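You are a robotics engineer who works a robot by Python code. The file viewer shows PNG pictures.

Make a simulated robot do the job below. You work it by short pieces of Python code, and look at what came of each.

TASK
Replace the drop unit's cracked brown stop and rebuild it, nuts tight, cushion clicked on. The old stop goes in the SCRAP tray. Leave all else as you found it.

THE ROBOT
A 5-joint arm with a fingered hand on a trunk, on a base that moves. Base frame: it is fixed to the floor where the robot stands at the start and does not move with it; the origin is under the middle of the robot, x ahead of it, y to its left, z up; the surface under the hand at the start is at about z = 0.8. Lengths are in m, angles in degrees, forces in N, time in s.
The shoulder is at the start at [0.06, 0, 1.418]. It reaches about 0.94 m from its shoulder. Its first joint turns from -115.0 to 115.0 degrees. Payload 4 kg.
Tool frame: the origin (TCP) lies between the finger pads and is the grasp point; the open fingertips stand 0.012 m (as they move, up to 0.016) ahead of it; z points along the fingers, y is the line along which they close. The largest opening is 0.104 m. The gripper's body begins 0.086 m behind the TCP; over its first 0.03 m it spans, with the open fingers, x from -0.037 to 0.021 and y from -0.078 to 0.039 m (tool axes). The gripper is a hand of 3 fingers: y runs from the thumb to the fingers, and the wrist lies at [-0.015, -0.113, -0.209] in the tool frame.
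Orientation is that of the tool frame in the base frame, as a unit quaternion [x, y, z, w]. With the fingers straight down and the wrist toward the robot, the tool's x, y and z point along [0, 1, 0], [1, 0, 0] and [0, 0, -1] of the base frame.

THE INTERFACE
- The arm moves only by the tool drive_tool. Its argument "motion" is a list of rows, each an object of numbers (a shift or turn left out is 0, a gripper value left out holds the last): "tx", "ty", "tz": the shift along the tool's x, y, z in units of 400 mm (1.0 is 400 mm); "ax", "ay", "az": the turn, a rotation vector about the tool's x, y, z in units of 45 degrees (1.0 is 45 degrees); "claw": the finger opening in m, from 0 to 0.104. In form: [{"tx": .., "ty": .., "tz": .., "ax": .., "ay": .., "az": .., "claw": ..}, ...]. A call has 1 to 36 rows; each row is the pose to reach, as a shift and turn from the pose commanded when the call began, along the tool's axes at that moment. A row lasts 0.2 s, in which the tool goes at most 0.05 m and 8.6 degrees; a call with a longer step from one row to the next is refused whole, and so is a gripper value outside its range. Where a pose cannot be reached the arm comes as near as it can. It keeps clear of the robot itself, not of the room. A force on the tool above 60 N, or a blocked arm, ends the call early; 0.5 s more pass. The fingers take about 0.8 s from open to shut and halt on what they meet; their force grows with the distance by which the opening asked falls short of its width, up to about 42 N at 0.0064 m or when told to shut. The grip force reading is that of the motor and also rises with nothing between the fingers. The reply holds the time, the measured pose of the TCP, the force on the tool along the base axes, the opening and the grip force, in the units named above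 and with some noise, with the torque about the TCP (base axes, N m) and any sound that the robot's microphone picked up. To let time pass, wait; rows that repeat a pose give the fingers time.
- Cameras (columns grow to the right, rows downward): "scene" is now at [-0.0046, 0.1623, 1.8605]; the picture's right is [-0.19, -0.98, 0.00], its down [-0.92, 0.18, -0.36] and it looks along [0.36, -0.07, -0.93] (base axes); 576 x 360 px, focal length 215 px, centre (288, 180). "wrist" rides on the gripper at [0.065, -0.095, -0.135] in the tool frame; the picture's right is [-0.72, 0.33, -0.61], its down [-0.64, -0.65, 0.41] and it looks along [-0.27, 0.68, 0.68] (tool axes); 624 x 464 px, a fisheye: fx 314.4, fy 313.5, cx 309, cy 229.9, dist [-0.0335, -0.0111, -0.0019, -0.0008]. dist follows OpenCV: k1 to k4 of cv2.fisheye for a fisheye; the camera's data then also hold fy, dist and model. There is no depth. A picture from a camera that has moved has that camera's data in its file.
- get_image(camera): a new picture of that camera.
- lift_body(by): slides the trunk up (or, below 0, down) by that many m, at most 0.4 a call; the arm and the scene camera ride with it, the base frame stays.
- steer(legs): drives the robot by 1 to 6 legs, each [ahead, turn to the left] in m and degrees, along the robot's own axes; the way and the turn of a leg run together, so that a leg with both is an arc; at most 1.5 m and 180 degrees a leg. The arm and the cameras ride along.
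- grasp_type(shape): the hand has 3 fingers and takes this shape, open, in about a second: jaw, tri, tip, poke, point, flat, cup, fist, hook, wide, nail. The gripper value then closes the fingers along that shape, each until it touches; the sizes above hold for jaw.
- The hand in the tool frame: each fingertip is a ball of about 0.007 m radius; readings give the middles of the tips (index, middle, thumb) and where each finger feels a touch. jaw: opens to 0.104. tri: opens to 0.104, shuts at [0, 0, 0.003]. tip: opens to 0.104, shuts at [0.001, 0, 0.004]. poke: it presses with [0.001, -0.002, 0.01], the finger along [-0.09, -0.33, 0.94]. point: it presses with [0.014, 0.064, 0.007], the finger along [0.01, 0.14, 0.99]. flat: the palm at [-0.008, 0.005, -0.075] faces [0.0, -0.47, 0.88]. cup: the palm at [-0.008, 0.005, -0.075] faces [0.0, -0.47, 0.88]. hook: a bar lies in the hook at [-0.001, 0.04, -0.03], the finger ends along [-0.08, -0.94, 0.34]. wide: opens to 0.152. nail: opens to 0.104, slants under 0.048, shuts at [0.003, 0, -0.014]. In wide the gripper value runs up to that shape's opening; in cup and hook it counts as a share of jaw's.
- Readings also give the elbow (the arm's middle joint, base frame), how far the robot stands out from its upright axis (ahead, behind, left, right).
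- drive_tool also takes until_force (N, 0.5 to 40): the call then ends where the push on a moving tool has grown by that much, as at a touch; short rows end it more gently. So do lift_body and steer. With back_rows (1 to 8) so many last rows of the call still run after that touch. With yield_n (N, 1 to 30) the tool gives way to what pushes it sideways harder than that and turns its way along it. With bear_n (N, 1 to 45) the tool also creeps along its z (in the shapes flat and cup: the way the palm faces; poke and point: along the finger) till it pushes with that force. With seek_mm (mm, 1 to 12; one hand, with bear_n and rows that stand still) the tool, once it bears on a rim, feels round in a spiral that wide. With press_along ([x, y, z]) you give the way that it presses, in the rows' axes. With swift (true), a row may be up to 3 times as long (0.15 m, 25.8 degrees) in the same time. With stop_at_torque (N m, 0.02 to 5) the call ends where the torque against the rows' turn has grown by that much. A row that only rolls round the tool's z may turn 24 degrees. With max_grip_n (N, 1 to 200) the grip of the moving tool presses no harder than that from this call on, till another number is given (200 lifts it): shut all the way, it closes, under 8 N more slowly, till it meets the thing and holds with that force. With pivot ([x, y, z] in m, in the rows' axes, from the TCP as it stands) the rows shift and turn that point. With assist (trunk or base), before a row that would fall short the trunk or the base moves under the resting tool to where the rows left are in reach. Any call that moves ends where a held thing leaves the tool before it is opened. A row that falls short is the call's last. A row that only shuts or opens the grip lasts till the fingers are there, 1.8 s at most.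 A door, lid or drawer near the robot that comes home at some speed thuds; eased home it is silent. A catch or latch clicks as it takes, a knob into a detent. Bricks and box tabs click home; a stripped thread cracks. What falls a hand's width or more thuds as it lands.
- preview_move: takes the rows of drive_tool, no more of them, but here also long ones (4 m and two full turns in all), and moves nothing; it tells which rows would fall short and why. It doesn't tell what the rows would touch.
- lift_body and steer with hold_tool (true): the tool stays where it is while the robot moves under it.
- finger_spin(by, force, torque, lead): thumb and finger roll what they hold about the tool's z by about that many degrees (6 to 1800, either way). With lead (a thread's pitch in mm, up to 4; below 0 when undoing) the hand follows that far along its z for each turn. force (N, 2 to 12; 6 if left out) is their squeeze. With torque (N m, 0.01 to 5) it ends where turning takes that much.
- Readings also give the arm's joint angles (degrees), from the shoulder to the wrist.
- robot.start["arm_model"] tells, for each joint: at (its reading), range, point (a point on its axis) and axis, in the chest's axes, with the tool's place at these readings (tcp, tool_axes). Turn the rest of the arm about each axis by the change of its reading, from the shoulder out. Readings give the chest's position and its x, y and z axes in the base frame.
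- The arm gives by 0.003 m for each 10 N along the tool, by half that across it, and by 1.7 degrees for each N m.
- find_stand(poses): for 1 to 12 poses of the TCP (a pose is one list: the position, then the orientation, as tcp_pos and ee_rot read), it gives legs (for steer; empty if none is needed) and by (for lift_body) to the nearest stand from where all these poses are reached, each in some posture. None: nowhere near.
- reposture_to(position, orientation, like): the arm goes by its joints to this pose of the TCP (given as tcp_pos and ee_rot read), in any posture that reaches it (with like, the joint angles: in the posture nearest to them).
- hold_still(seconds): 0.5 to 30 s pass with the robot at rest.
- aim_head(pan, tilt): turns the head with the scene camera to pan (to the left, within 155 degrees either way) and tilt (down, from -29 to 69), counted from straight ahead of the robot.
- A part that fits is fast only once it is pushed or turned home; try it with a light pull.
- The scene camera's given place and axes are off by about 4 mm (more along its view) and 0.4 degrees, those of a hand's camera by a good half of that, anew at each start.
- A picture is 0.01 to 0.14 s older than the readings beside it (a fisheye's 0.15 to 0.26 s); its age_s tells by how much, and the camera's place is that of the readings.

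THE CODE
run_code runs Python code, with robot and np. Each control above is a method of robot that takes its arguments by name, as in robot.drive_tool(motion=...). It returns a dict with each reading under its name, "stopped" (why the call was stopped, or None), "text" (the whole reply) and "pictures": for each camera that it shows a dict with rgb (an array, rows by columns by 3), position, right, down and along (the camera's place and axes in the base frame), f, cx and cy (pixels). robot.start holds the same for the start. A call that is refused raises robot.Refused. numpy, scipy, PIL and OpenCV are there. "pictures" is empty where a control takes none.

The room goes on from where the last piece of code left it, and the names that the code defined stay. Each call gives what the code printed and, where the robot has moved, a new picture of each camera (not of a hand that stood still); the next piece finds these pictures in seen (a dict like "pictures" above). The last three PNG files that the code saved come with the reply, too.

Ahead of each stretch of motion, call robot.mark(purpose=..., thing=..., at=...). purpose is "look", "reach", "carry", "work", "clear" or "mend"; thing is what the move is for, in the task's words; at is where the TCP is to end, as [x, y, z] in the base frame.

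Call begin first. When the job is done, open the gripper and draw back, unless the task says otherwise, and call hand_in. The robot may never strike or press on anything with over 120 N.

Request:
begin()

```text
The code runs in /workdir/runs/start0.
t: 0.0
tcp_pos: [0.3449, 0.0291, 0.9561]
ee_rot: [0.685, 0.687, 0.191, 0.152]
wrist_force: [-0.2, 0.3, 0.3]
torque: [0.0, -0.01, -0.03]
gripper_width: 0.1037
grasp_force: 0.0
shape: jaw
fingertips: [[0.0054, 0.0578, 0.0027], [-0.0109, 0.0595, 0.0034], [0.0002, -0.0589, 0.0015]]
joint angles: [-2.4, 96.5, 0.0, 133.4, 0.0, -115.2, 3.3]
elbow: [0.3935, 0.0134, 1.3431]
trunk travel left (down, up): [-0.931, 0.059]
robot x, y, heading: [0.0001, -0.0026, 0.2]
stands out: [0.465, 0.286, 0.326, 0.326]
chest position: [0.0001, -0.0001, 1.4178]
chest axes: [[1.0, 0.0, 0.0], [0.0, 1.0, -0.0001], [0.0, 0.0001, 1.0]]
head pan, tilt: [-11.0, 68.8]
at 0 s; pictures: scene, wrist
```

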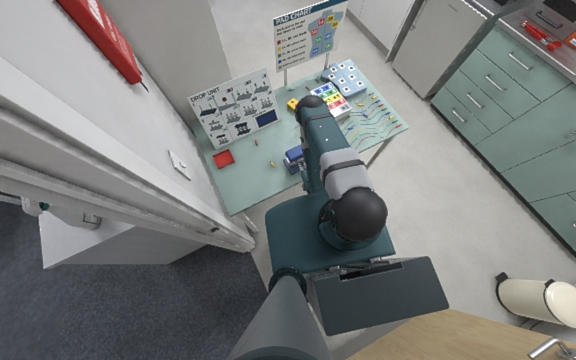

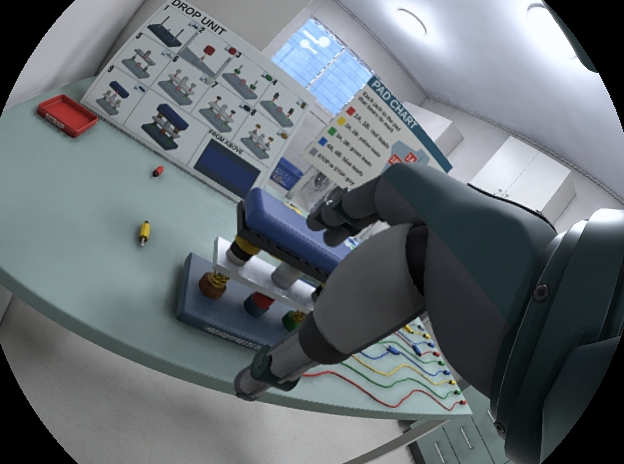

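```python
import numpy as np, cv2
from PIL import Image
s=robot.start
print(s.keys())
for k,v in s['pictures'].items():
    print(k,{a:b for a,b in v.items() if a!='rgb'})
print(s['arm_model'])
def crop(im,box,sc,name):
    i=Image.fromarray(im).crop(box); i=i.resize((int(i.width*sc),int(i.height*sc)),Image.LANCZOS); i.save(name)
crop(s['pictures']['scene']['rgb'],(180,0,420,220),5,'a.png')
crop(s['pictures']['wrist']['rgb'],(70,0,330,220),5,'b.png')
crop(s['pictures']['wrist']['rgb'],(120,160,380,380),5,'c.png')
```

```text
dict_keys(['stopped', 'text', 't', 'tcp_pos', 'ee_rot', 'wrist_force', 'torque', 'gripper_width', 'grasp_force', 'shape', 'fingertips', 'joint angles', 'elbow', 'trunk travel left (down, up)', 'robot x, y, heading', 'stands out', 'chest position', 'chest axes', 'head pan, tilt', 'pictures', 'arm_model'])
scene {'position': array([-0.0046,  0.1623,  1.8605]), 'right': array([-1.904e-01, -9.817e-01,  1.000e-04]), 'down': array([-0.915 ,  0.1775, -0.3623]), 'along': array([ 0.3557, -0.0691, -0.932 ]), 'f': 214.7, 'cx': 288.0, 'cy': 180.0, 'age_s': 0.032}
wrist {'position': array([0.1956, 0.0873, 1.0319]), 'right': array([ 0.0094, -0.755 ,  0.6556]), 'down': array([-0.3746, -0.6106, -0.6977]), 'along': array([ 0.9271, -0.239 , -0.2887]), 'f': 314.4, 'cx': 309.0, 'cy': 229.9, 'fy': 313.5, 'dist': array([-0.0335, -0.0111, -0.0019, -0.0008]), 'model': 'fisheye', 'age_s': 0.176}
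{'at': [-2.36, 96.55, 0.0, 133.39, 0.0, -115.17, 3.32], 'range': [[-112.0, 112.0], [-18.0, 155.0], [0.0, 0.0], [2.0, 147.0], [0.0, 0.0], [-115.0, 115.0], [-172.0, 172.0]], 'point': [[0.06, -0.0001, -0.0999], [0.06, -0.0001, 0.0001], [0.161, 0.004, -0.0115], [0.3926, 0.0136, -0.0758], [0.3298, 0.011, -0.1774], [0.1454, 0.0034, -0.3326], [0.2089, 0.006, -0.3619]], 'axis': [[0.0, 0.0001, -1.0], [-0.0411, 0.9992, 0.0001], [0.0, 0.0, 0.0], [-0.0411, 0.9992, 0.0001], [0.0, 0.0, 0.0], [-0.0411, 0.9992, 0.0001], [0.9072, 0.0374, -0.4189]], 'slides': [False, False, False, False, False, False, False], 'tcp': [0.3439, 0.0287, -0.4624], 'tool_axes': [[-0.0168, 0.9985, 0.0527], [0.8816, -0.0101, 0.4718], [0.4716, 0.0544, -0.8801]]}
at 0 s; pictures: a.png, b.png, c.png
```

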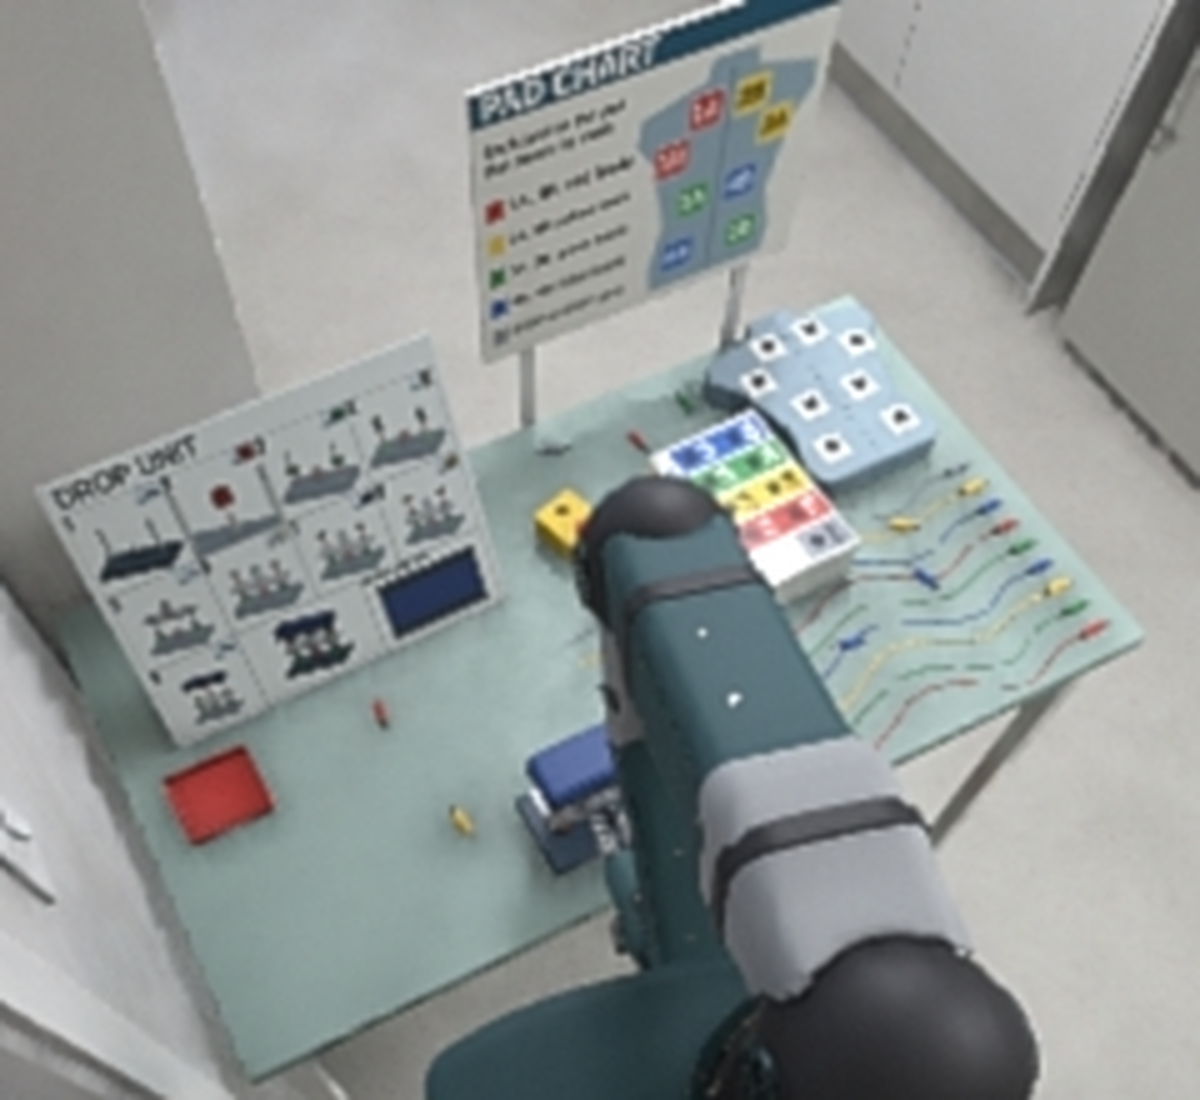

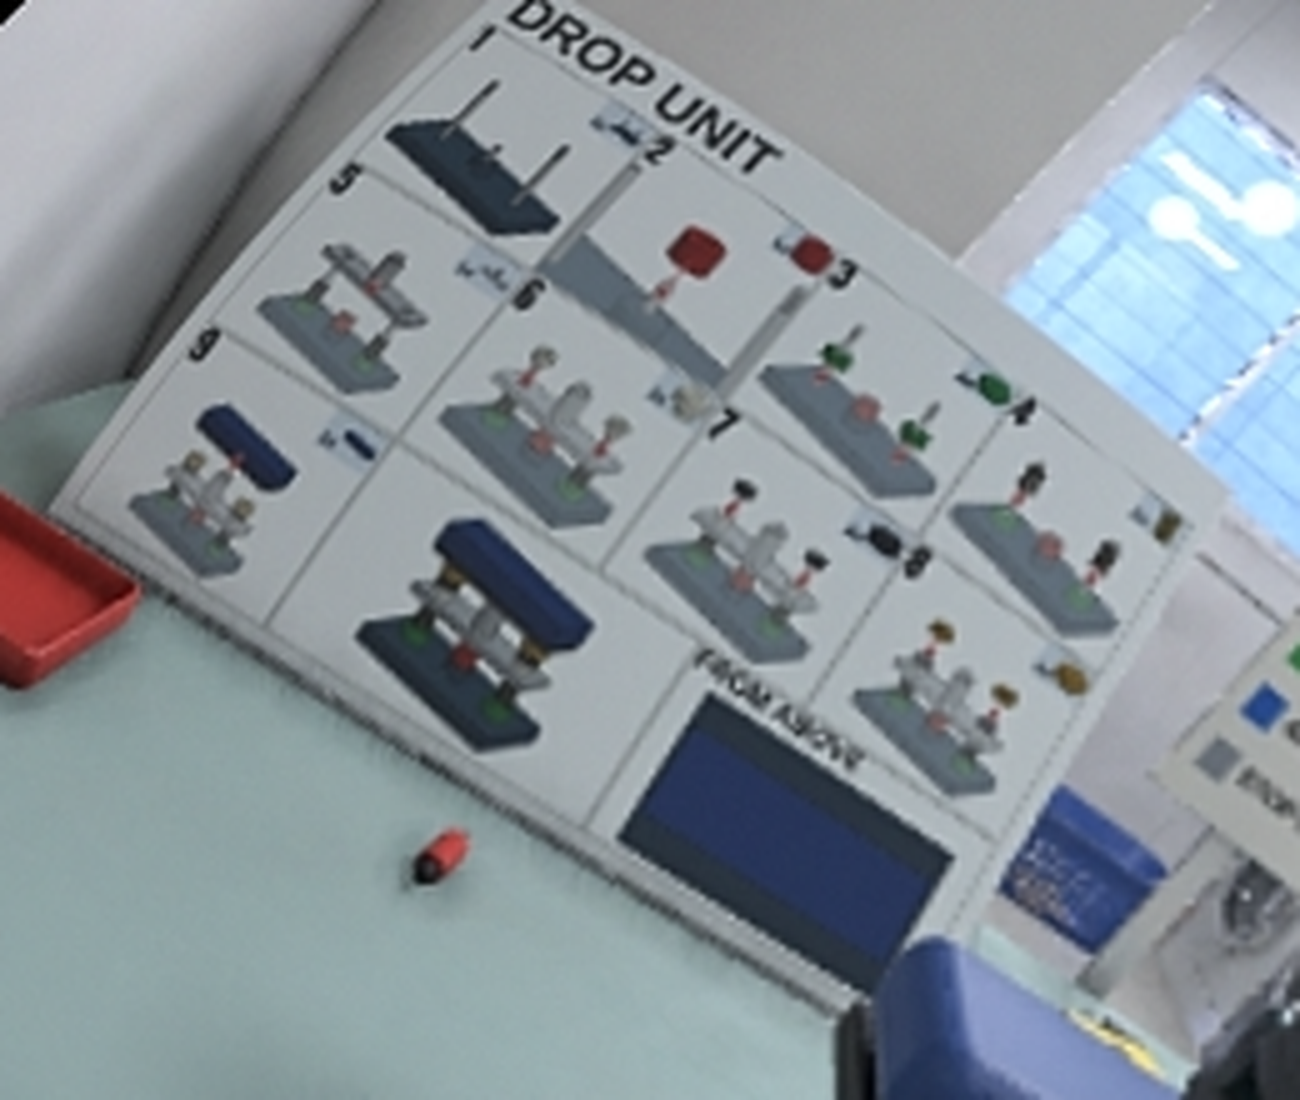

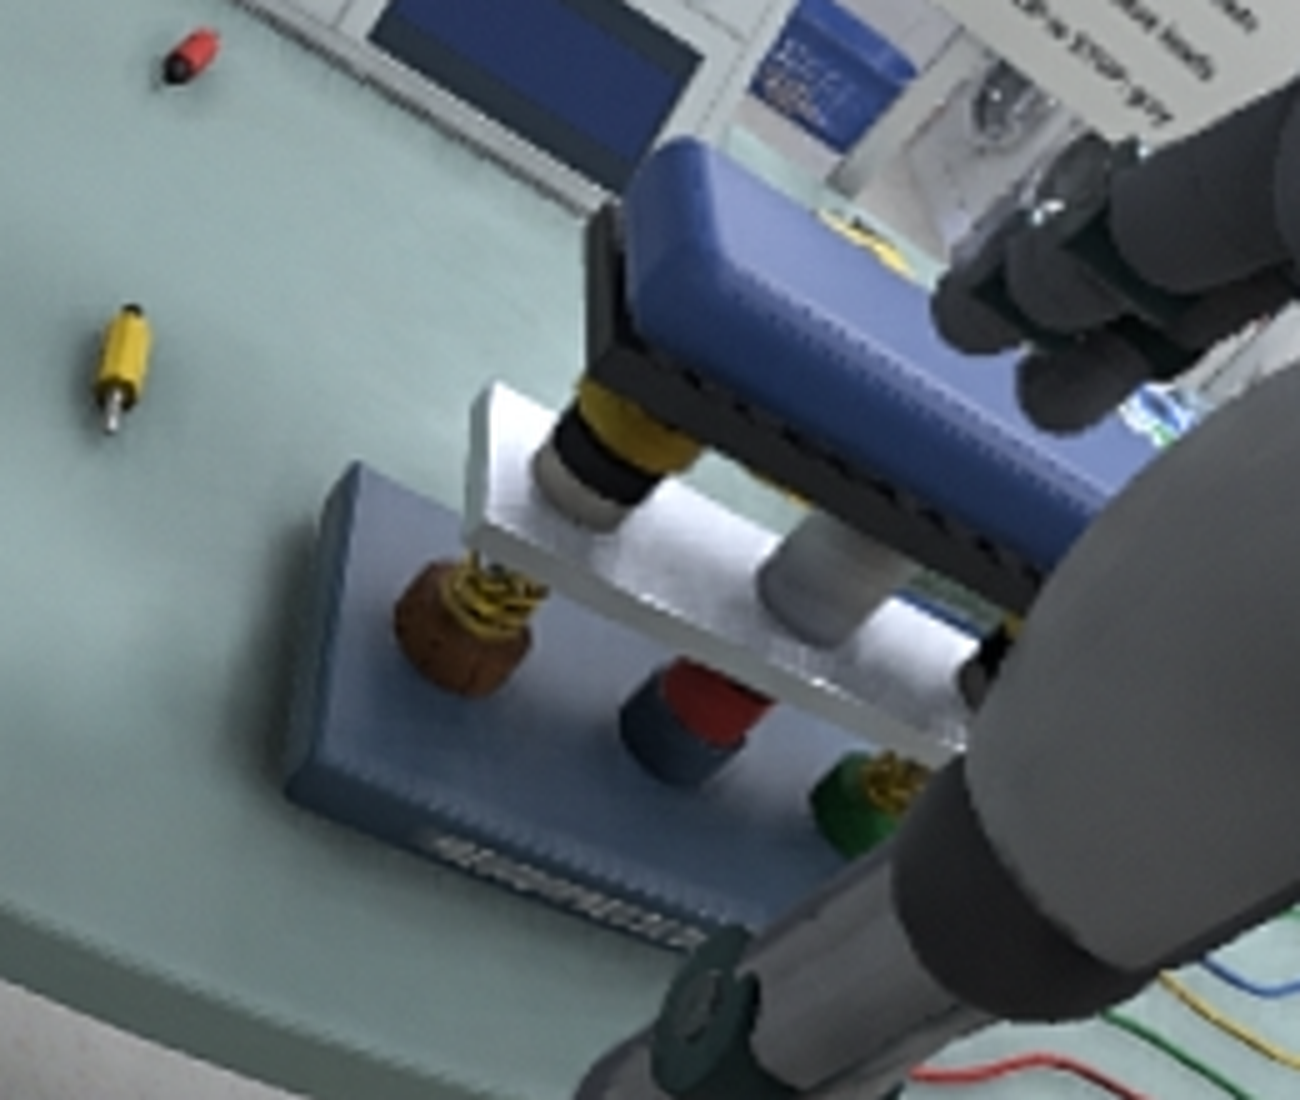

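```python
from scipy.spatial.transform import Rotation as Rot
def grab(cam,n=6):
    ims=[];p=None
    for i in range(n):
        r=robot.get_image(camera=cam); p=r['pictures'][cam]; ims.append(p['rgb'].astype(np.float32))
    q=dict(p); q['rgb']=np.clip(np.mean(ims,0),0,255).astype(np.uint8); q['f32']=np.mean(ims,0)
    return q
def ray(p,u,v):
    if p.get('model')=='fisheye':
        K=np.array([[p['f'],0,p['cx']],[0,p['fy'],p['cy']],[0,0,1.]])
        xd=(u-p['cx'])/p['f']; yd=(v-p['cy'])/p['fy']; td=np.hypot(xd,yd); th=td; k=p['dist']
        for i in range(20):
            th=td/(1+k[0]*th**2+k[1]*th**4+k[2]*th**6+k[3]*th**8)
        d=np.array([np.sin(th)*xd/max(td,1e-9),np.sin(th)*yd/max(td,1e-9),np.cos(th)])
    else:
        d=np.array([(u-p['cx'])/p['f'],(v-p['cy'])/p['f'],1.]); d/=np.linalg.norm(d)
    return d[0]*np.array(p['right'])+d[1]*np.array(p['down'])+d[2]*np.array(p['along'])
def proj(p,X):
    X=np.asarray(X,float); D=X-np.array(p['position'])
    x=D@np.array(p['right']);y=D@np.array(p['down']);z=D@np.array(p['along'])
    if p.get('model')=='fisheye':
        r=np.hypot(x,y); th=np.arctan2(r,z); k=p['dist']
        td=th*(1+k[0]*th**2+k[1]*th**4+k[2]*th**6+k[3]*th**8)
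        return np.stack([p['cx']+p['f']*td*x/np.maximum(r,1e-12),p['cy']+p['fy']*td*y/np.maximum(r,1e-12)],-1)
    return np.stack([p['cx']+p['f']*x/z,p['cy']+p['f']*y/z],-1)
def onz(p,u,v,z):
    d=ray(p,u,v); o=np.array(p['position']); return o+d*(z-o[2])/d[2]
def tri(obs):
    A=np.zeros((3,3));b=np.zeros(3)
    for p,u,v in obs:
        d=ray(p,u,v);M=np.eye(3)-np.outer(d,d);A+=M;b+=M@np.array(p['position'])
    X=np.linalg.solve(A,b)
    return X,[np.round(proj(p,X)-[u,v],1) for p,u,v in obs]
def view(p,target,fov,name=None,size=1000,up=(0,0,1)):
    # virtual upright pinhole camera looking at target
    o=np.array(p['position']); a=np.array(target,float)-o; a/=np.linalg.norm(a)
    r=np.cross(a,up); r/=np.linalg.norm(r); d=np.cross(a,r)
    f=size/2/np.tan(np.radians(fov/2))
    uu,vv=np.meshgrid(np.arange(size),np.arange(size))
    P=o+a+((uu-size/2)/f)[...,None]*r+((vv-size/2)/f)[...,None]*d
    m=proj(p,P).astype(np.float32)
    im=cv2.remap(p['rgb'],m[...,0],m[...,1],cv2.INTER_CUBIC)
    q=dict(rgb=im,position=o,right=r,down=d,along=a,f=f,cx=size/2,cy=size/2)
    if name: Image.fromarray(im).save(name)
    return q
def top(p,z,x0,x1,y0,y1,name=None,res=0.001):
    xs=np.arange(x1,x0,-res); ys=np.arange(y1,y0,-res)
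    Y,X=np.meshgrid(ys,xs); P=np.stack([X,Y,np.full_like(X,z)],-1)
    m=proj(p,P).astype(np.float32)
    im=cv2.remap(p['rgb'],m[...,0],m[...,1],cv2.INTER_CUBIC)
    if name: Image.fromarray(im).save(name)
    return im
S0=grab('scene',8); W0=grab('wrist',8)
print(tri([(S0,272,164),(W0,145,232)]))
print(tri([(S0,256,143),(W0,158,171)]))
top(S0,0.8,0.1,0.9,-0.7,0.6,'a.png')
V=view(W0,np.array(W0['position'])+ray(W0,195,105),50,'b.png',1300)
V0=view(W0,np.array(W0['position'])+ray(W0,260,270),45,'c.png',1200)
```

```text
(array([0.50626493, 0.15250889, 0.80408487]), [array([-0.1,  0.1]), array([0.8, 0.2])])
(array([0.65077924, 0.219417  , 0.80787262]), [array([-0.1,  0.1]), array([0.4, 0.1])])
at 0 s; pictures: a.png, b.png, c.png
```

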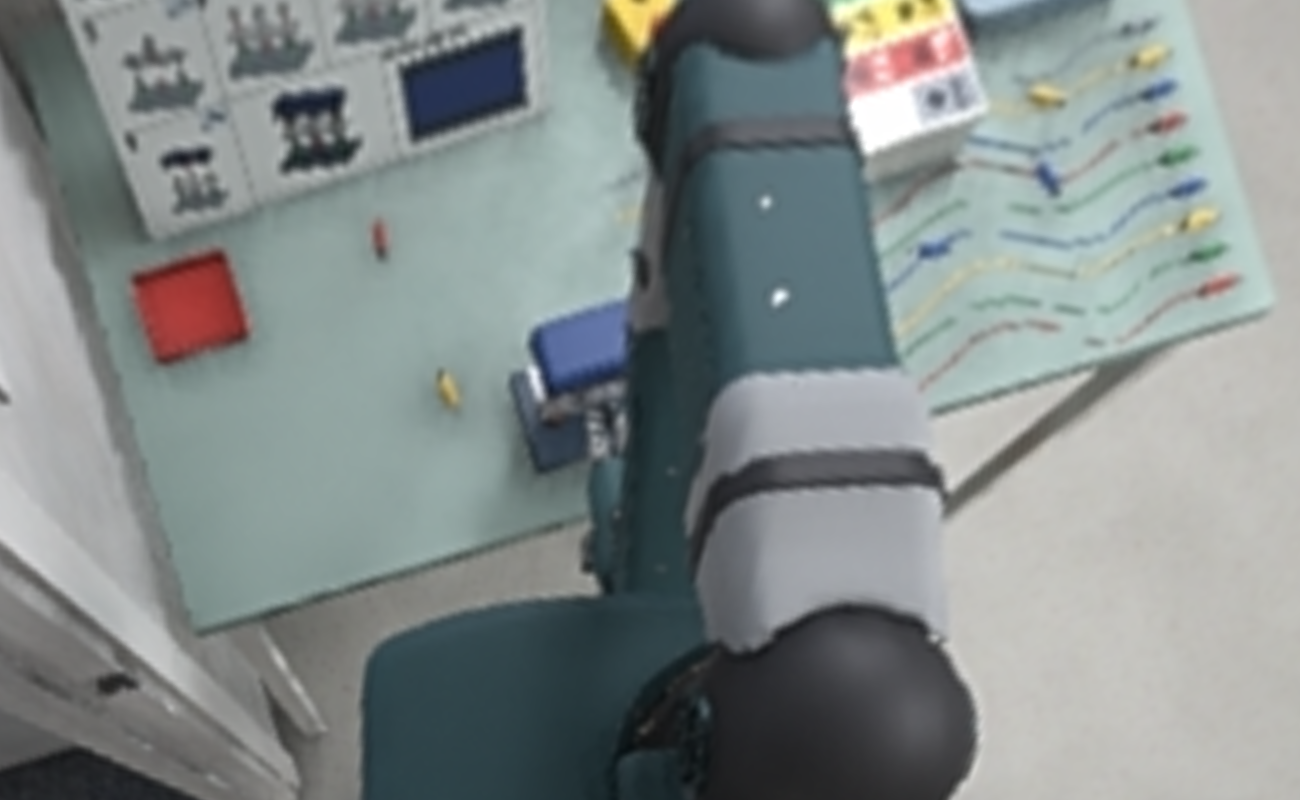

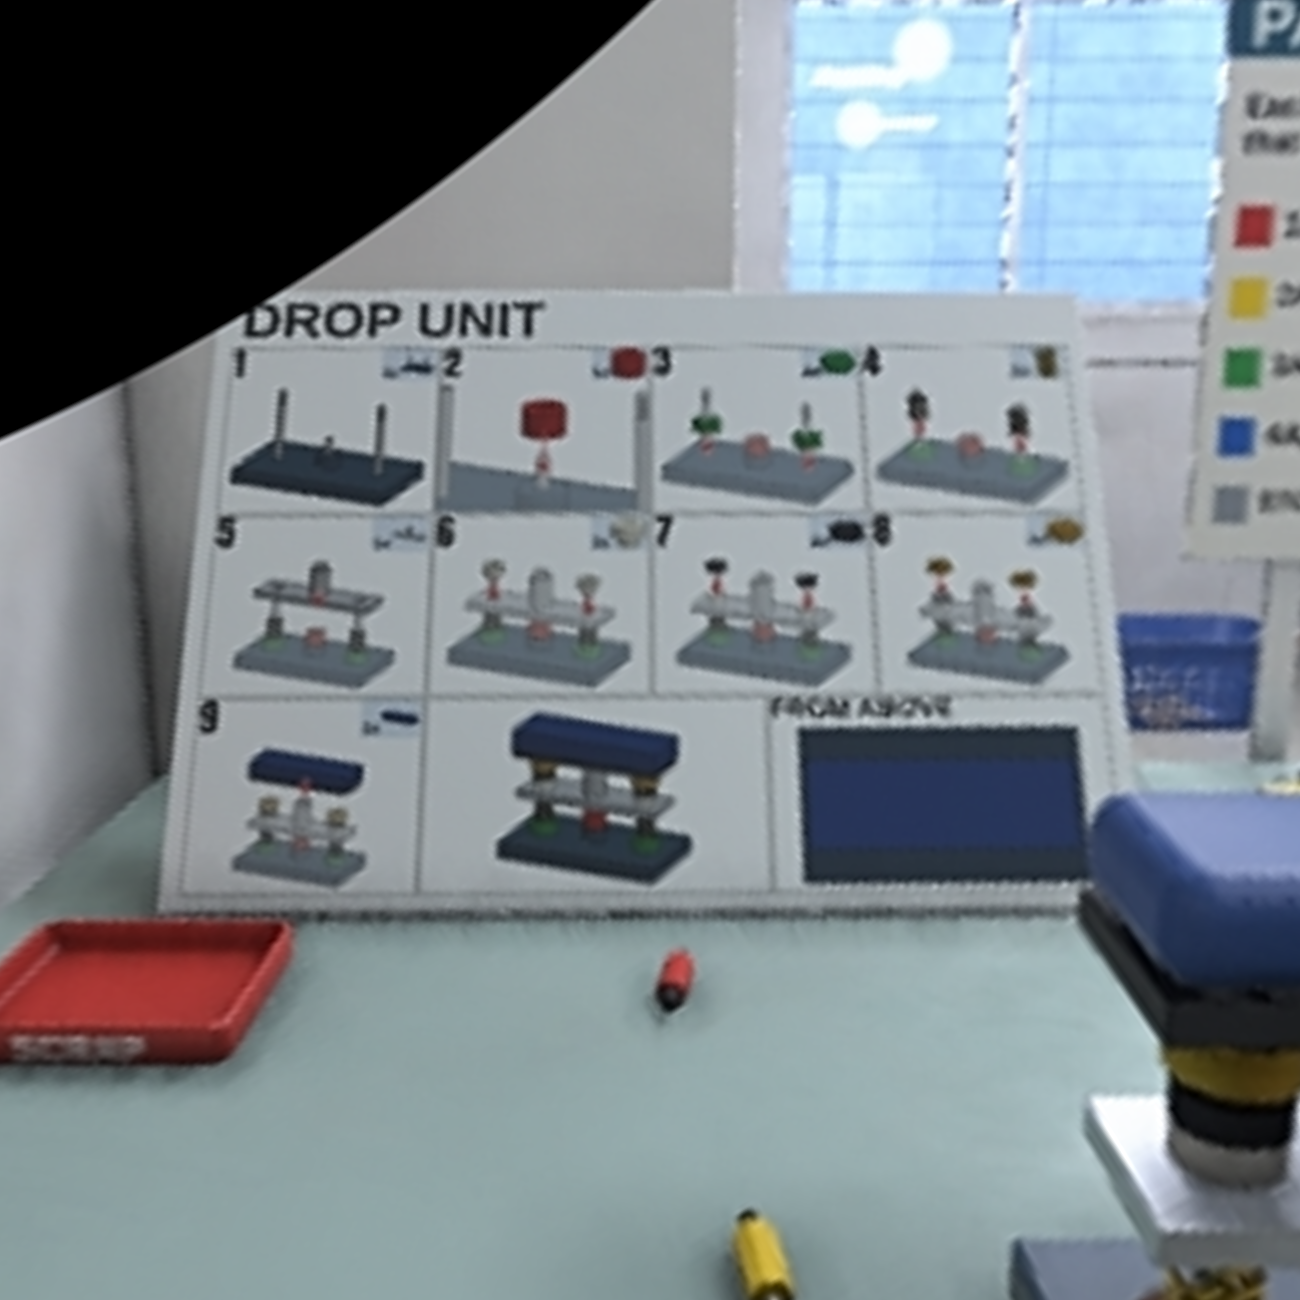

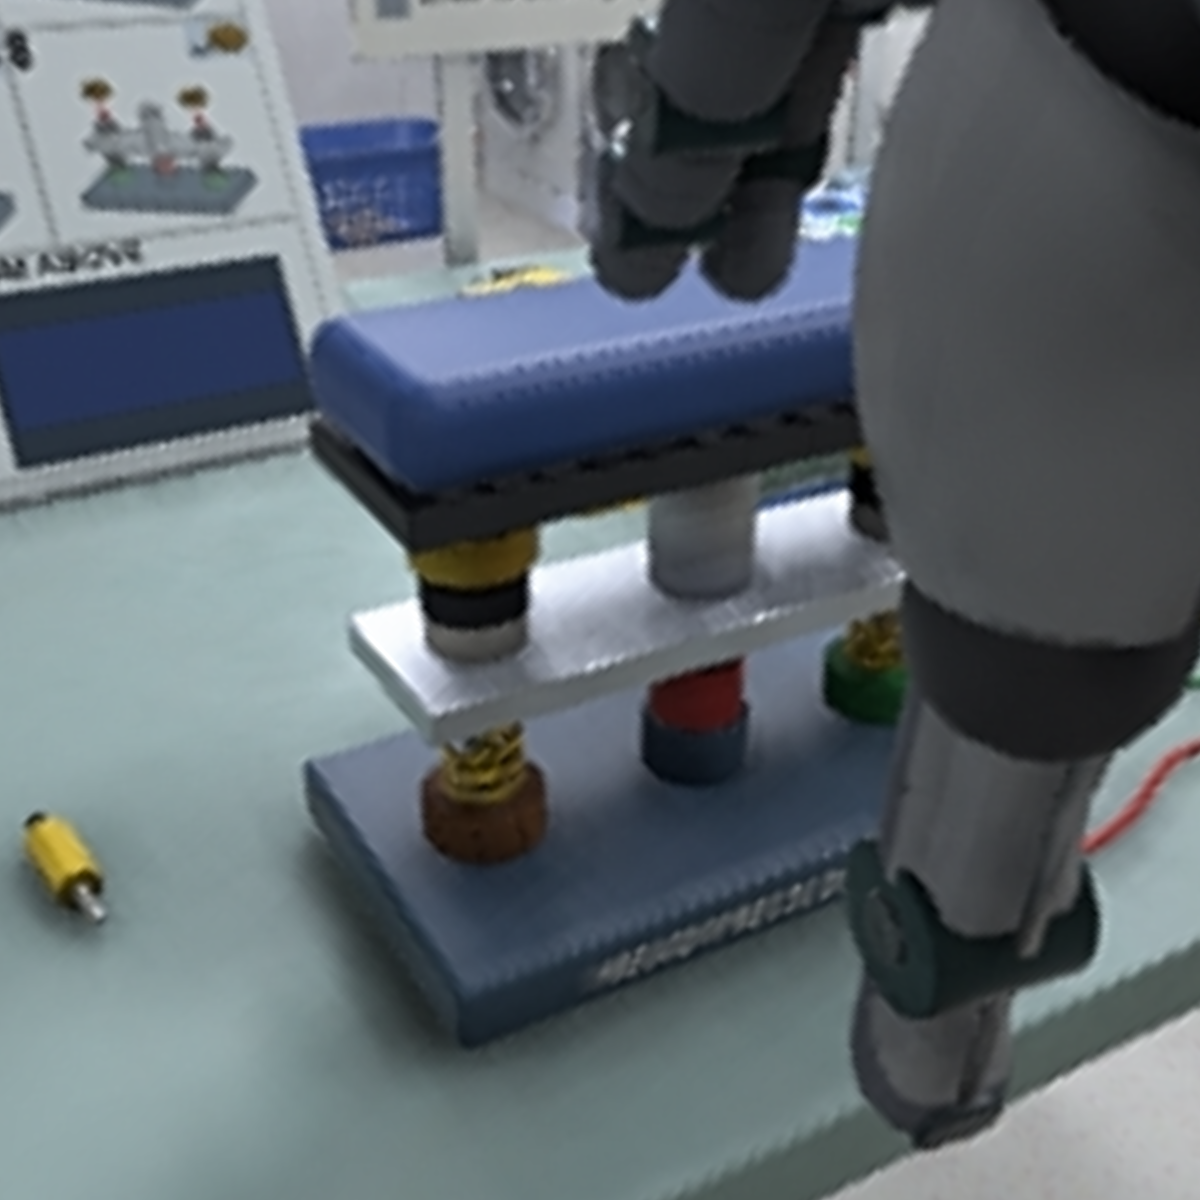

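```python
crop(S0['rgb'],(270,60,350,130),14,'a.png')
crop(S0['rgb'],(265,120,325,190),14,'b.png')
crop(W0['rgb'],(280,150,500,440),4,'c.png')
for n,(u,v) in dict(base_fl_bot=(468,1047),base_bl_bot=(307,808),).items():
    print(n,onz(V0,u,v,0.8))
```

```text
base_fl_bot [0.42495143 0.06438299 0.8       ]
base_bl_bot [0.51948666 0.09406798 0.8       ]
at 0 s; pictures: a.png, b.png, c.png
```

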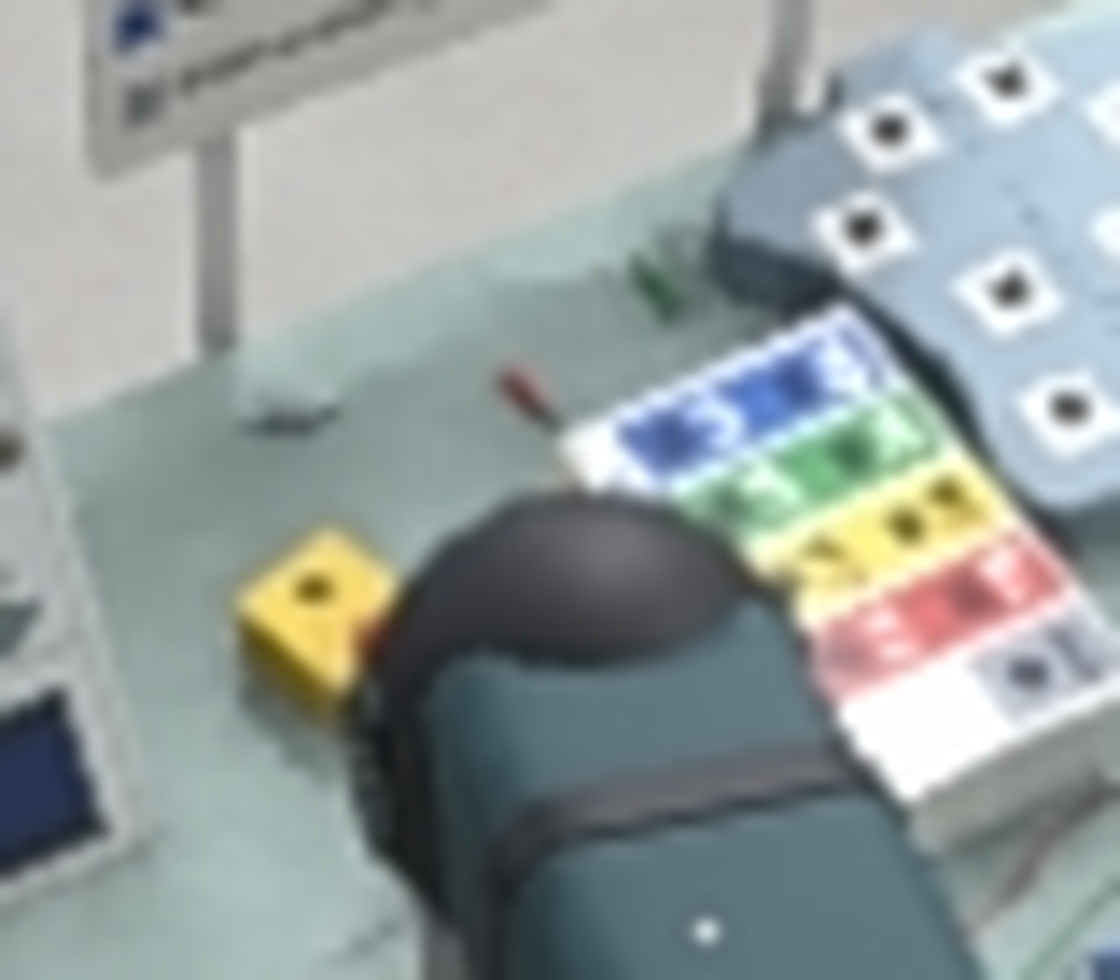

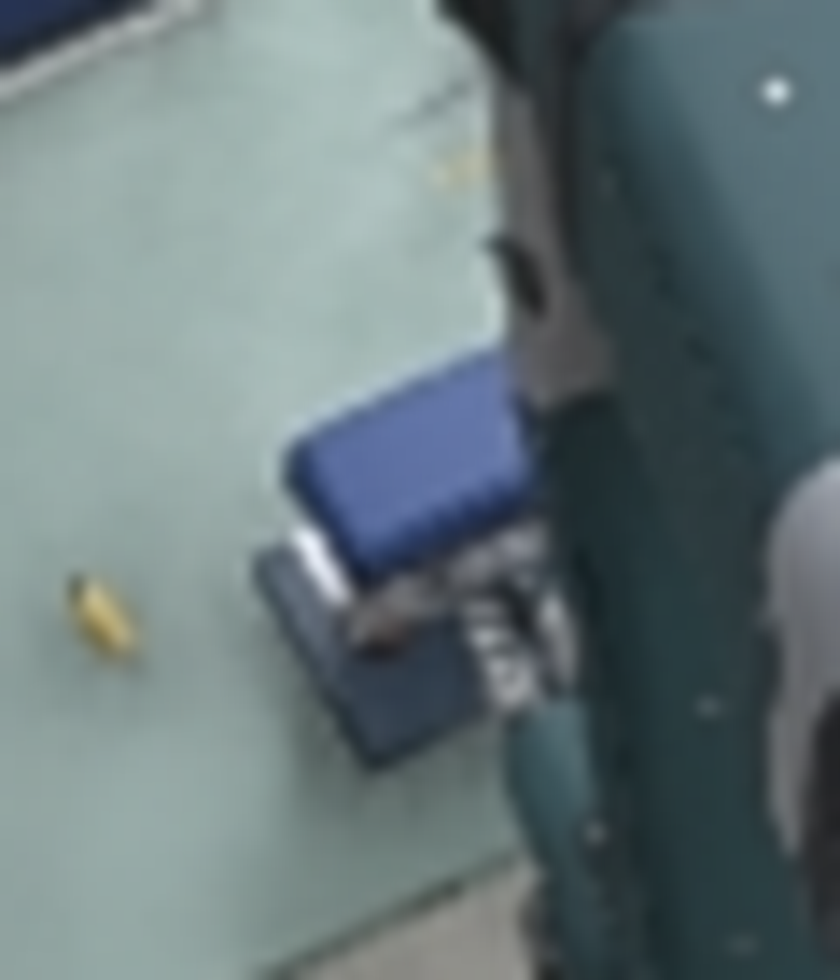

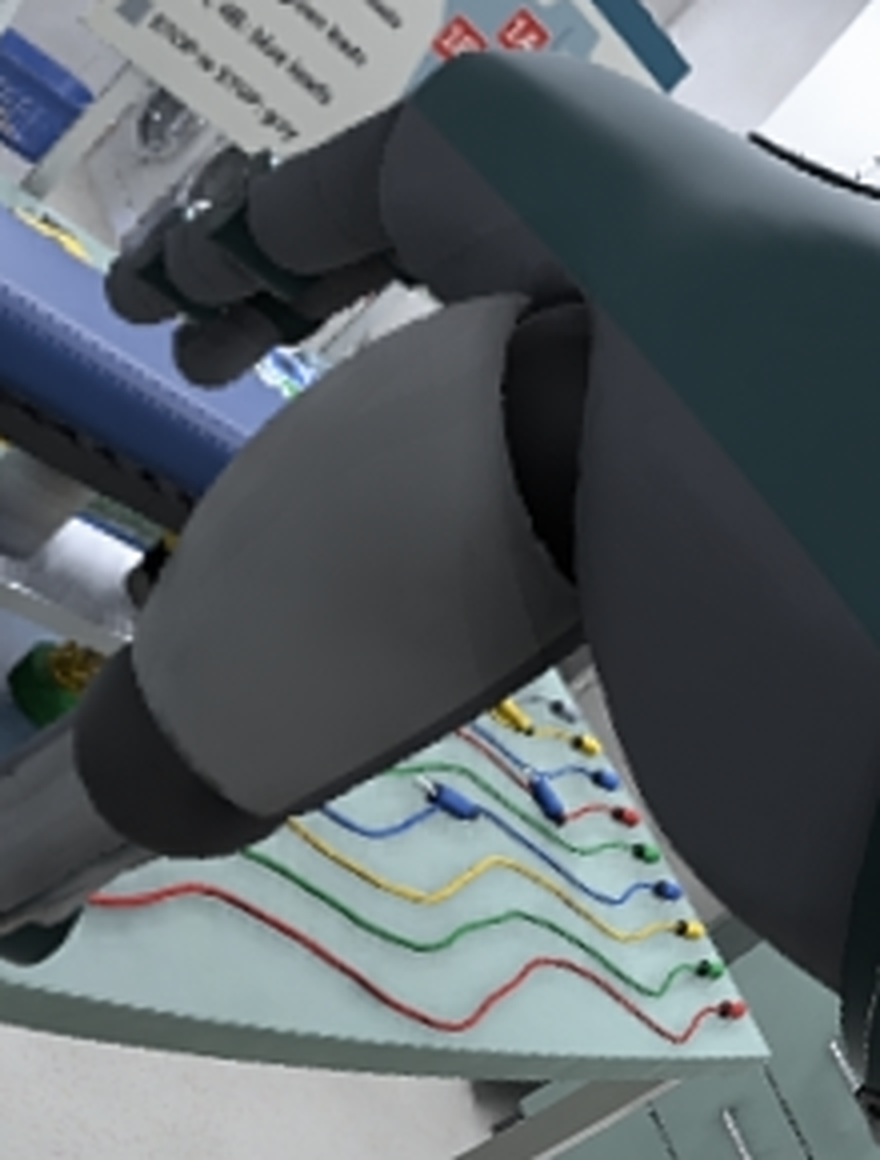

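```python
A=onz(V0,468,1047,0.8);B=onz(V0,307,808,0.8)
n=(B-A)/np.linalg.norm(B-A); e=np.array([n[1],-n[0],0]); M=(A+B)/2
print('yaw',np.degrees(np.arctan2(n[1],n[0])))
def onplane(p,u,v,P0,nn):
    d=ray(p,u,v);o=np.array(p['position']);return o+d*((P0-o)@nn)/(d@nn)
def loc(X): return np.round([(X-M)@n,(X-M)@e,X[2]],4)
for k,(u,v) in dict(stop_bot=(486,832),stop_top=(483,780),bush_bot=(476,635),bush_top=(475,605),blk_top=(474,570),boss_bot=(702,575),ped_bot=(695,757),ped_top=(696,710),green=(882,700),gr_top=(884,655)).items():
    X=onplane(V0,u,v,M,n); print(k,np.round(X,4),loc(X))
print('base top corner',loc(onplane(V0,466,990,A,n)))
# front edge of base
for uv in [(468,1047),(700,962),(850,910)]: print(loc(onz(V0,*uv,0.8)))
for w in (0.025,0.03,0.035):
    print(w,'cush front-left bottom',loc(onplane(V0,412,548,M-n*w,n)),'back-left',loc(onplane(V0,310,448,M+n*w,n)), 'top',loc(onplane(V0,440,385,M-n*(w-0.007),n)),loc(onplane(V0,335,318,M+n*(w-0.007),n)))
for w in (0.015,0.02,0.025):
    print(w,'plate',loc(onplane(V0,435,712,M-n*w,n)),loc(onplane(V0,435,742,M-n*w,n)),loc(onplane(V0,352,615,M+n*w,n)))
```

```text
yaw 17.432797846365602
stop_bot [0.481  0.0513 0.8135] [0.     0.0293 0.8135]
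stop_top [0.4809 0.0514 0.8291] [0.     0.0291 0.8291]
bush_bot [0.4809 0.0515 0.8691] [0.     0.0291 0.8691]
bush_top [0.481  0.0514 0.8769] [0.     0.0292 0.8769]
blk_top [0.481  0.0513 0.8857] [0.     0.0293 0.8857]
boss_bot [ 0.4994 -0.0073  0.8685] [0.     0.0907 0.8685]
ped_bot [ 0.4994 -0.0073  0.8145] [0.     0.0907 0.8145]
ped_top [ 0.4993 -0.0071  0.8292] [0.     0.0904 0.8292]
green [ 0.5185 -0.0681  0.812 ] [0.     0.1544 0.812 ]
gr_top [ 0.5182 -0.0671  0.8272] [0.     0.1533 0.8272]
base top corner [-4.950e-02  3.000e-04  8.161e-01]
[-0.0495 -0.      0.8   ]
[-0.0527  0.0577  0.8   ]
[-0.0558  0.0992  0.8   ]
0.025 cush front-left bottom [-0.025   0.0049  0.9078] back-left [0.025  0.0029 0.9114] top [-0.018   0.0157  0.9369] [0.018  0.0087 0.9415]
0.03 cush front-left bottom [-0.03    0.0029  0.9104] back-left [0.03   0.0045 0.9093] top [-0.023   0.0135  0.9388] [0.023  0.0105 0.9399]
0.035 cush front-left bottom [-3.50e-02  9.00e-04  9.13e-01] back-left [0.035  0.0061 0.9071] top [-0.028   0.0114  0.9408] [0.028  0.0123 0.9383]
0.015 plate [-0.015   0.0116  0.8624] [-0.015   0.0112  0.8547] [0.015  0.0054 0.8737]
0.02 plate [-0.02    0.0096  0.8658] [-0.02    0.0091  0.8583] [0.02   0.0072 0.8709]
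0.025 plate [-0.025   0.0075  0.8692] [-0.025   0.0071  0.8619] [0.025  0.0089 0.868 ]
at 0 s; pictures: none, as the robot has not moved
```

```python
import time
from scipy.optimize import brentq
from scipy.spatial.transform import Slerp
SH=np.array([0.06,0.0]); WR=np.array([-0.0151,-0.1135,-0.2092]); AX=np.array([0,0.6018,0.7985])
R0=np.array([[0,1,0],[1,0,0],[0,0,-1.]]).T
def Rz(d): return Rot.from_euler('z',d,degrees=True).as_matrix()
def feas(p,Rb):
    # turn Rb about the vertical till the 5-joint arm can hold it at p
    def f(a):
        R=Rz(a)@Rb; W=(np.array(p)+R@WR)[:2]-SH; ax=(R@AX)[:2]
        return np.arctan2(W[0]*ax[1]-W[1]*ax[0],W@ax)
    return Rz(brentq(f,-80,80))@Rb
def Rtp(tilt=0,pitch=0):
    return R0@Rot.from_euler('y',tilt,degrees=True).as_matrix()@Rot.from_euler('x',-pitch,degrees=True).as_matrix()
def Rof(p,tilt=0,pitch=0): return feas(p,Rtp(tilt,pitch))
def yawof(R): return np.degrees(np.arctan2(R[1,1],R[0,1]))
def tilt_for(p,yaw): return brentq(lambda t: yawof(Rof(p,t))-yaw,-30,30)
class St: pass
st=St(); st.last=robot.start; st.p=np.array(robot.start['tcp_pos']); st.R=Rot.from_quat(robot.start['ee_rot']).as_matrix()
def meas(r=None):
    r=r or st.last; return np.array(r['tcp_pos']),Rot.from_quat(r['ee_rot']).as_matrix()
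def sync(r=None): st.p,st.R=meas(r)
def show(r):
    p,R=meas(r)
    print('t',r['t'],'p',np.round(p,4),'z',np.round(R[:,2],3),'yaw',round(yawof(R),1),'F',r['wrist_force'],'T',r['torque'],'w',r['gripper_width'],'g',r['grasp_force'],'stop',r['stopped'])
    known=('t:','tcp_pos','ee_rot','wrist_force','torque:','gripper_width','grasp_force','shape','joint angles','elbow','trunk travel','robot x','stands out','chest ','head pan')
    for l in r['text'].split('\n'):
        if l.strip() and not l.startswith(known): print('   |',l)
def torows(poses,claws=None):
    rows=[]
    for i,(p,R) in enumerate(poses):
        d=st.R.T@(p-st.p)/0.4; a=Rot.from_matrix(st.R.T@R).as_rotvec(degrees=True)/45
        row=dict(tx=d[0],ty=d[1],tz=d[2],ax=a[0],ay=a[1],az=a[2]); row={k:float(v) for k,v in row.items()}
        if claws is not None and claws[i] is not None: row['claw']=float(claws[i])
        rows.append(row)
    return rows
def plan(wps,Rend=None,v=0.035,blend=0.03,vend=0.008,acc=0.012,rfrac=(0,1)):
    # polyline with rounded corners, eased speed; the lean goes from the present one to Rend
    P=[st.p]+[np.array(w,float) for w in wps]; pts=[P[0]]
    for i in range(1,len(P)-1):
        a,b,c=P[i-1],P[i],P[i+1]; la=np.linalg.norm(b-a); lc=np.linalg.norm(c-b)
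        bl=blend[i-1] if isinstance(blend,(list,tuple)) else blend
        q0=b+(a-b)/la*min(bl,la*(0.5 if i>1 else 1)); q1=b+(c-b)/lc*min(bl,lc*(0.5 if i<len(P)-2 else 1))
        for t in np.linspace(0,1,12): pts.append((1-t)**2*q0+2*t*(1-t)*b+t*t*q1)
    pts.append(P[-1]); pts=np.array(pts); s=np.r_[0,np.cumsum(np.linalg.norm(np.diff(pts,axis=0),axis=1))]; L=s[-1]
    Rend=feas(P[-1],st.R) if Rend is None else Rend
    Ra=feas(P[-1],st.R); sl=Slerp([0,1],Rot.from_matrix([Ra,Rend]))
    for N in range(1,80):
        k=np.arange(N); sp=np.minimum(np.minimum(vend+acc*k,vend+acc*(N-1-k)),v)
        if sp.sum()<L: continue
        ss=np.cumsum(sp)/sp.sum(); out=[]
        for u in ss:
            p=np.array([np.interp(u*L,s,pts[:,j]) for j in range(3)])
            w=np.clip((u-rfrac[0])/(rfrac[1]-rfrac[0]),0,1)
            out.append((p,feas(p,sl(w).as_matrix())))
        Rs=[st.R]+[o[1] for o in out]
        if max(Rot.from_matrix(Rs[i].T@Rs[i+1]).magnitude() for i in range(N))<np.radians(7.5): return out
def run(poses,claws=None,quiet=False,**kw):
    r=robot.drive_tool(motion=torows(poses,claws),**kw); st.last=r
    if r['stopped'] or 'bear_n' in kw or 'yield_n' in kw: sync(r)
    else: st.p,st.R=poses[-1][0].copy(),poses[-1][1].copy()
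    if not quiet:
        show(r); p,R=meas(r); print('   err mm',np.round((p-poses[-1][0])*1000,1),'deg',np.round(Rot.from_matrix(R@poses[-1][1].T).as_rotvec(degrees=True),2))
    return r
C=np.array([0.4994,-0.0073,0.0])
pg=C+[0,0,0.99]; tl=tilt_for(pg,17); print(tl,Rof(pg,tl))
ps=plan([[0.42,0.01,1.0],pg],Rof(pg,tl),blend=0.06)
print(len(ps)); print(robot.preview_move(motion=torows(ps))['text'])
for uv in [(255,247),(200,140)]: print(onz(S0,*uv,0.0))
```

```text
-14.165264022232972 [[-0.28348182  0.95630476  0.07154909]
 [ 0.92722725  0.2923717  -0.23402652]
 [-0.24471961  0.         -0.96959389]]
8
every row is in reach
fingertips at the last pose, as now bent (base frame): [[0.552, 0.014, 0.986], [0.558, -0.001, 0.989], [0.442, -0.025, 0.988]]
[0.17240537 0.40651752 0.        ]
[1.29566465 0.80834116 0.        ]
at 0 s; pictures: scene, wrist
```

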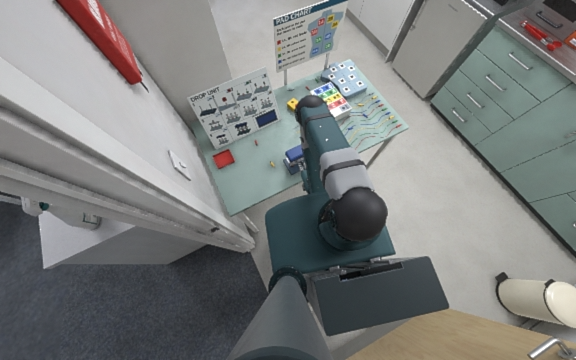

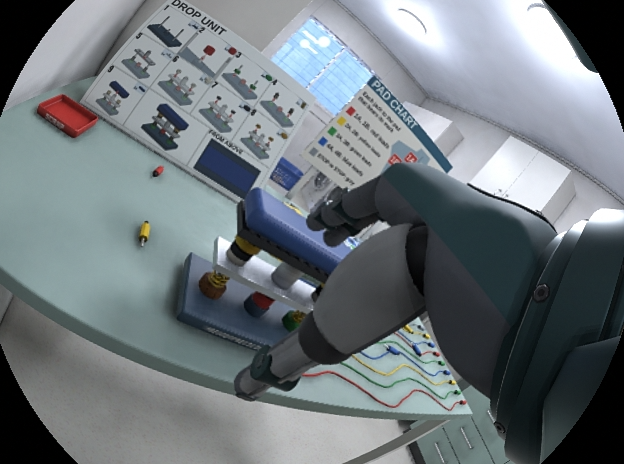

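```python
robot.mark(purpose='reach',thing='cushion',at=[0.4994,-0.0073,0.92])
pg=C+[0,0,0.98]; tl=tilt_for(pg,17)
ps=plan([[0.42,0.01,1.0],pg],Rof(pg,tl),blend=0.06)
r=run(ps,[0.09]*len(ps))
S1=grab('scene',6); W1=grab('wrist',6)
V1=view(W1,C+[0,0,0.9],70,'a.png',1200)
top(S1,0.8,0.1,0.9,-0.7,0.6,'b.png');
```

```text
t 2.0 p [ 0.5007 -0.0076  0.9793] z [ 0.068 -0.235 -0.97 ] yaw 17.1 F [-1.0, -0.8, -0.5] T [-0.02, 0.02, -0.02] w 0.0904 g 0.0 stop None
   | fingertips: [[0.0059, 0.0521, 0.0036], [-0.011, 0.0528, 0.0043], [0.0003, -0.0523, 0.0027]]
   | joints allow a turn about the tool's z of: [0.0, 0.0]
   err mm [ 1.3 -0.3 -0.7] deg [-0.09  0.23  0.11]
at 2 s; pictures: scene, wrist, a.png, b.png
```

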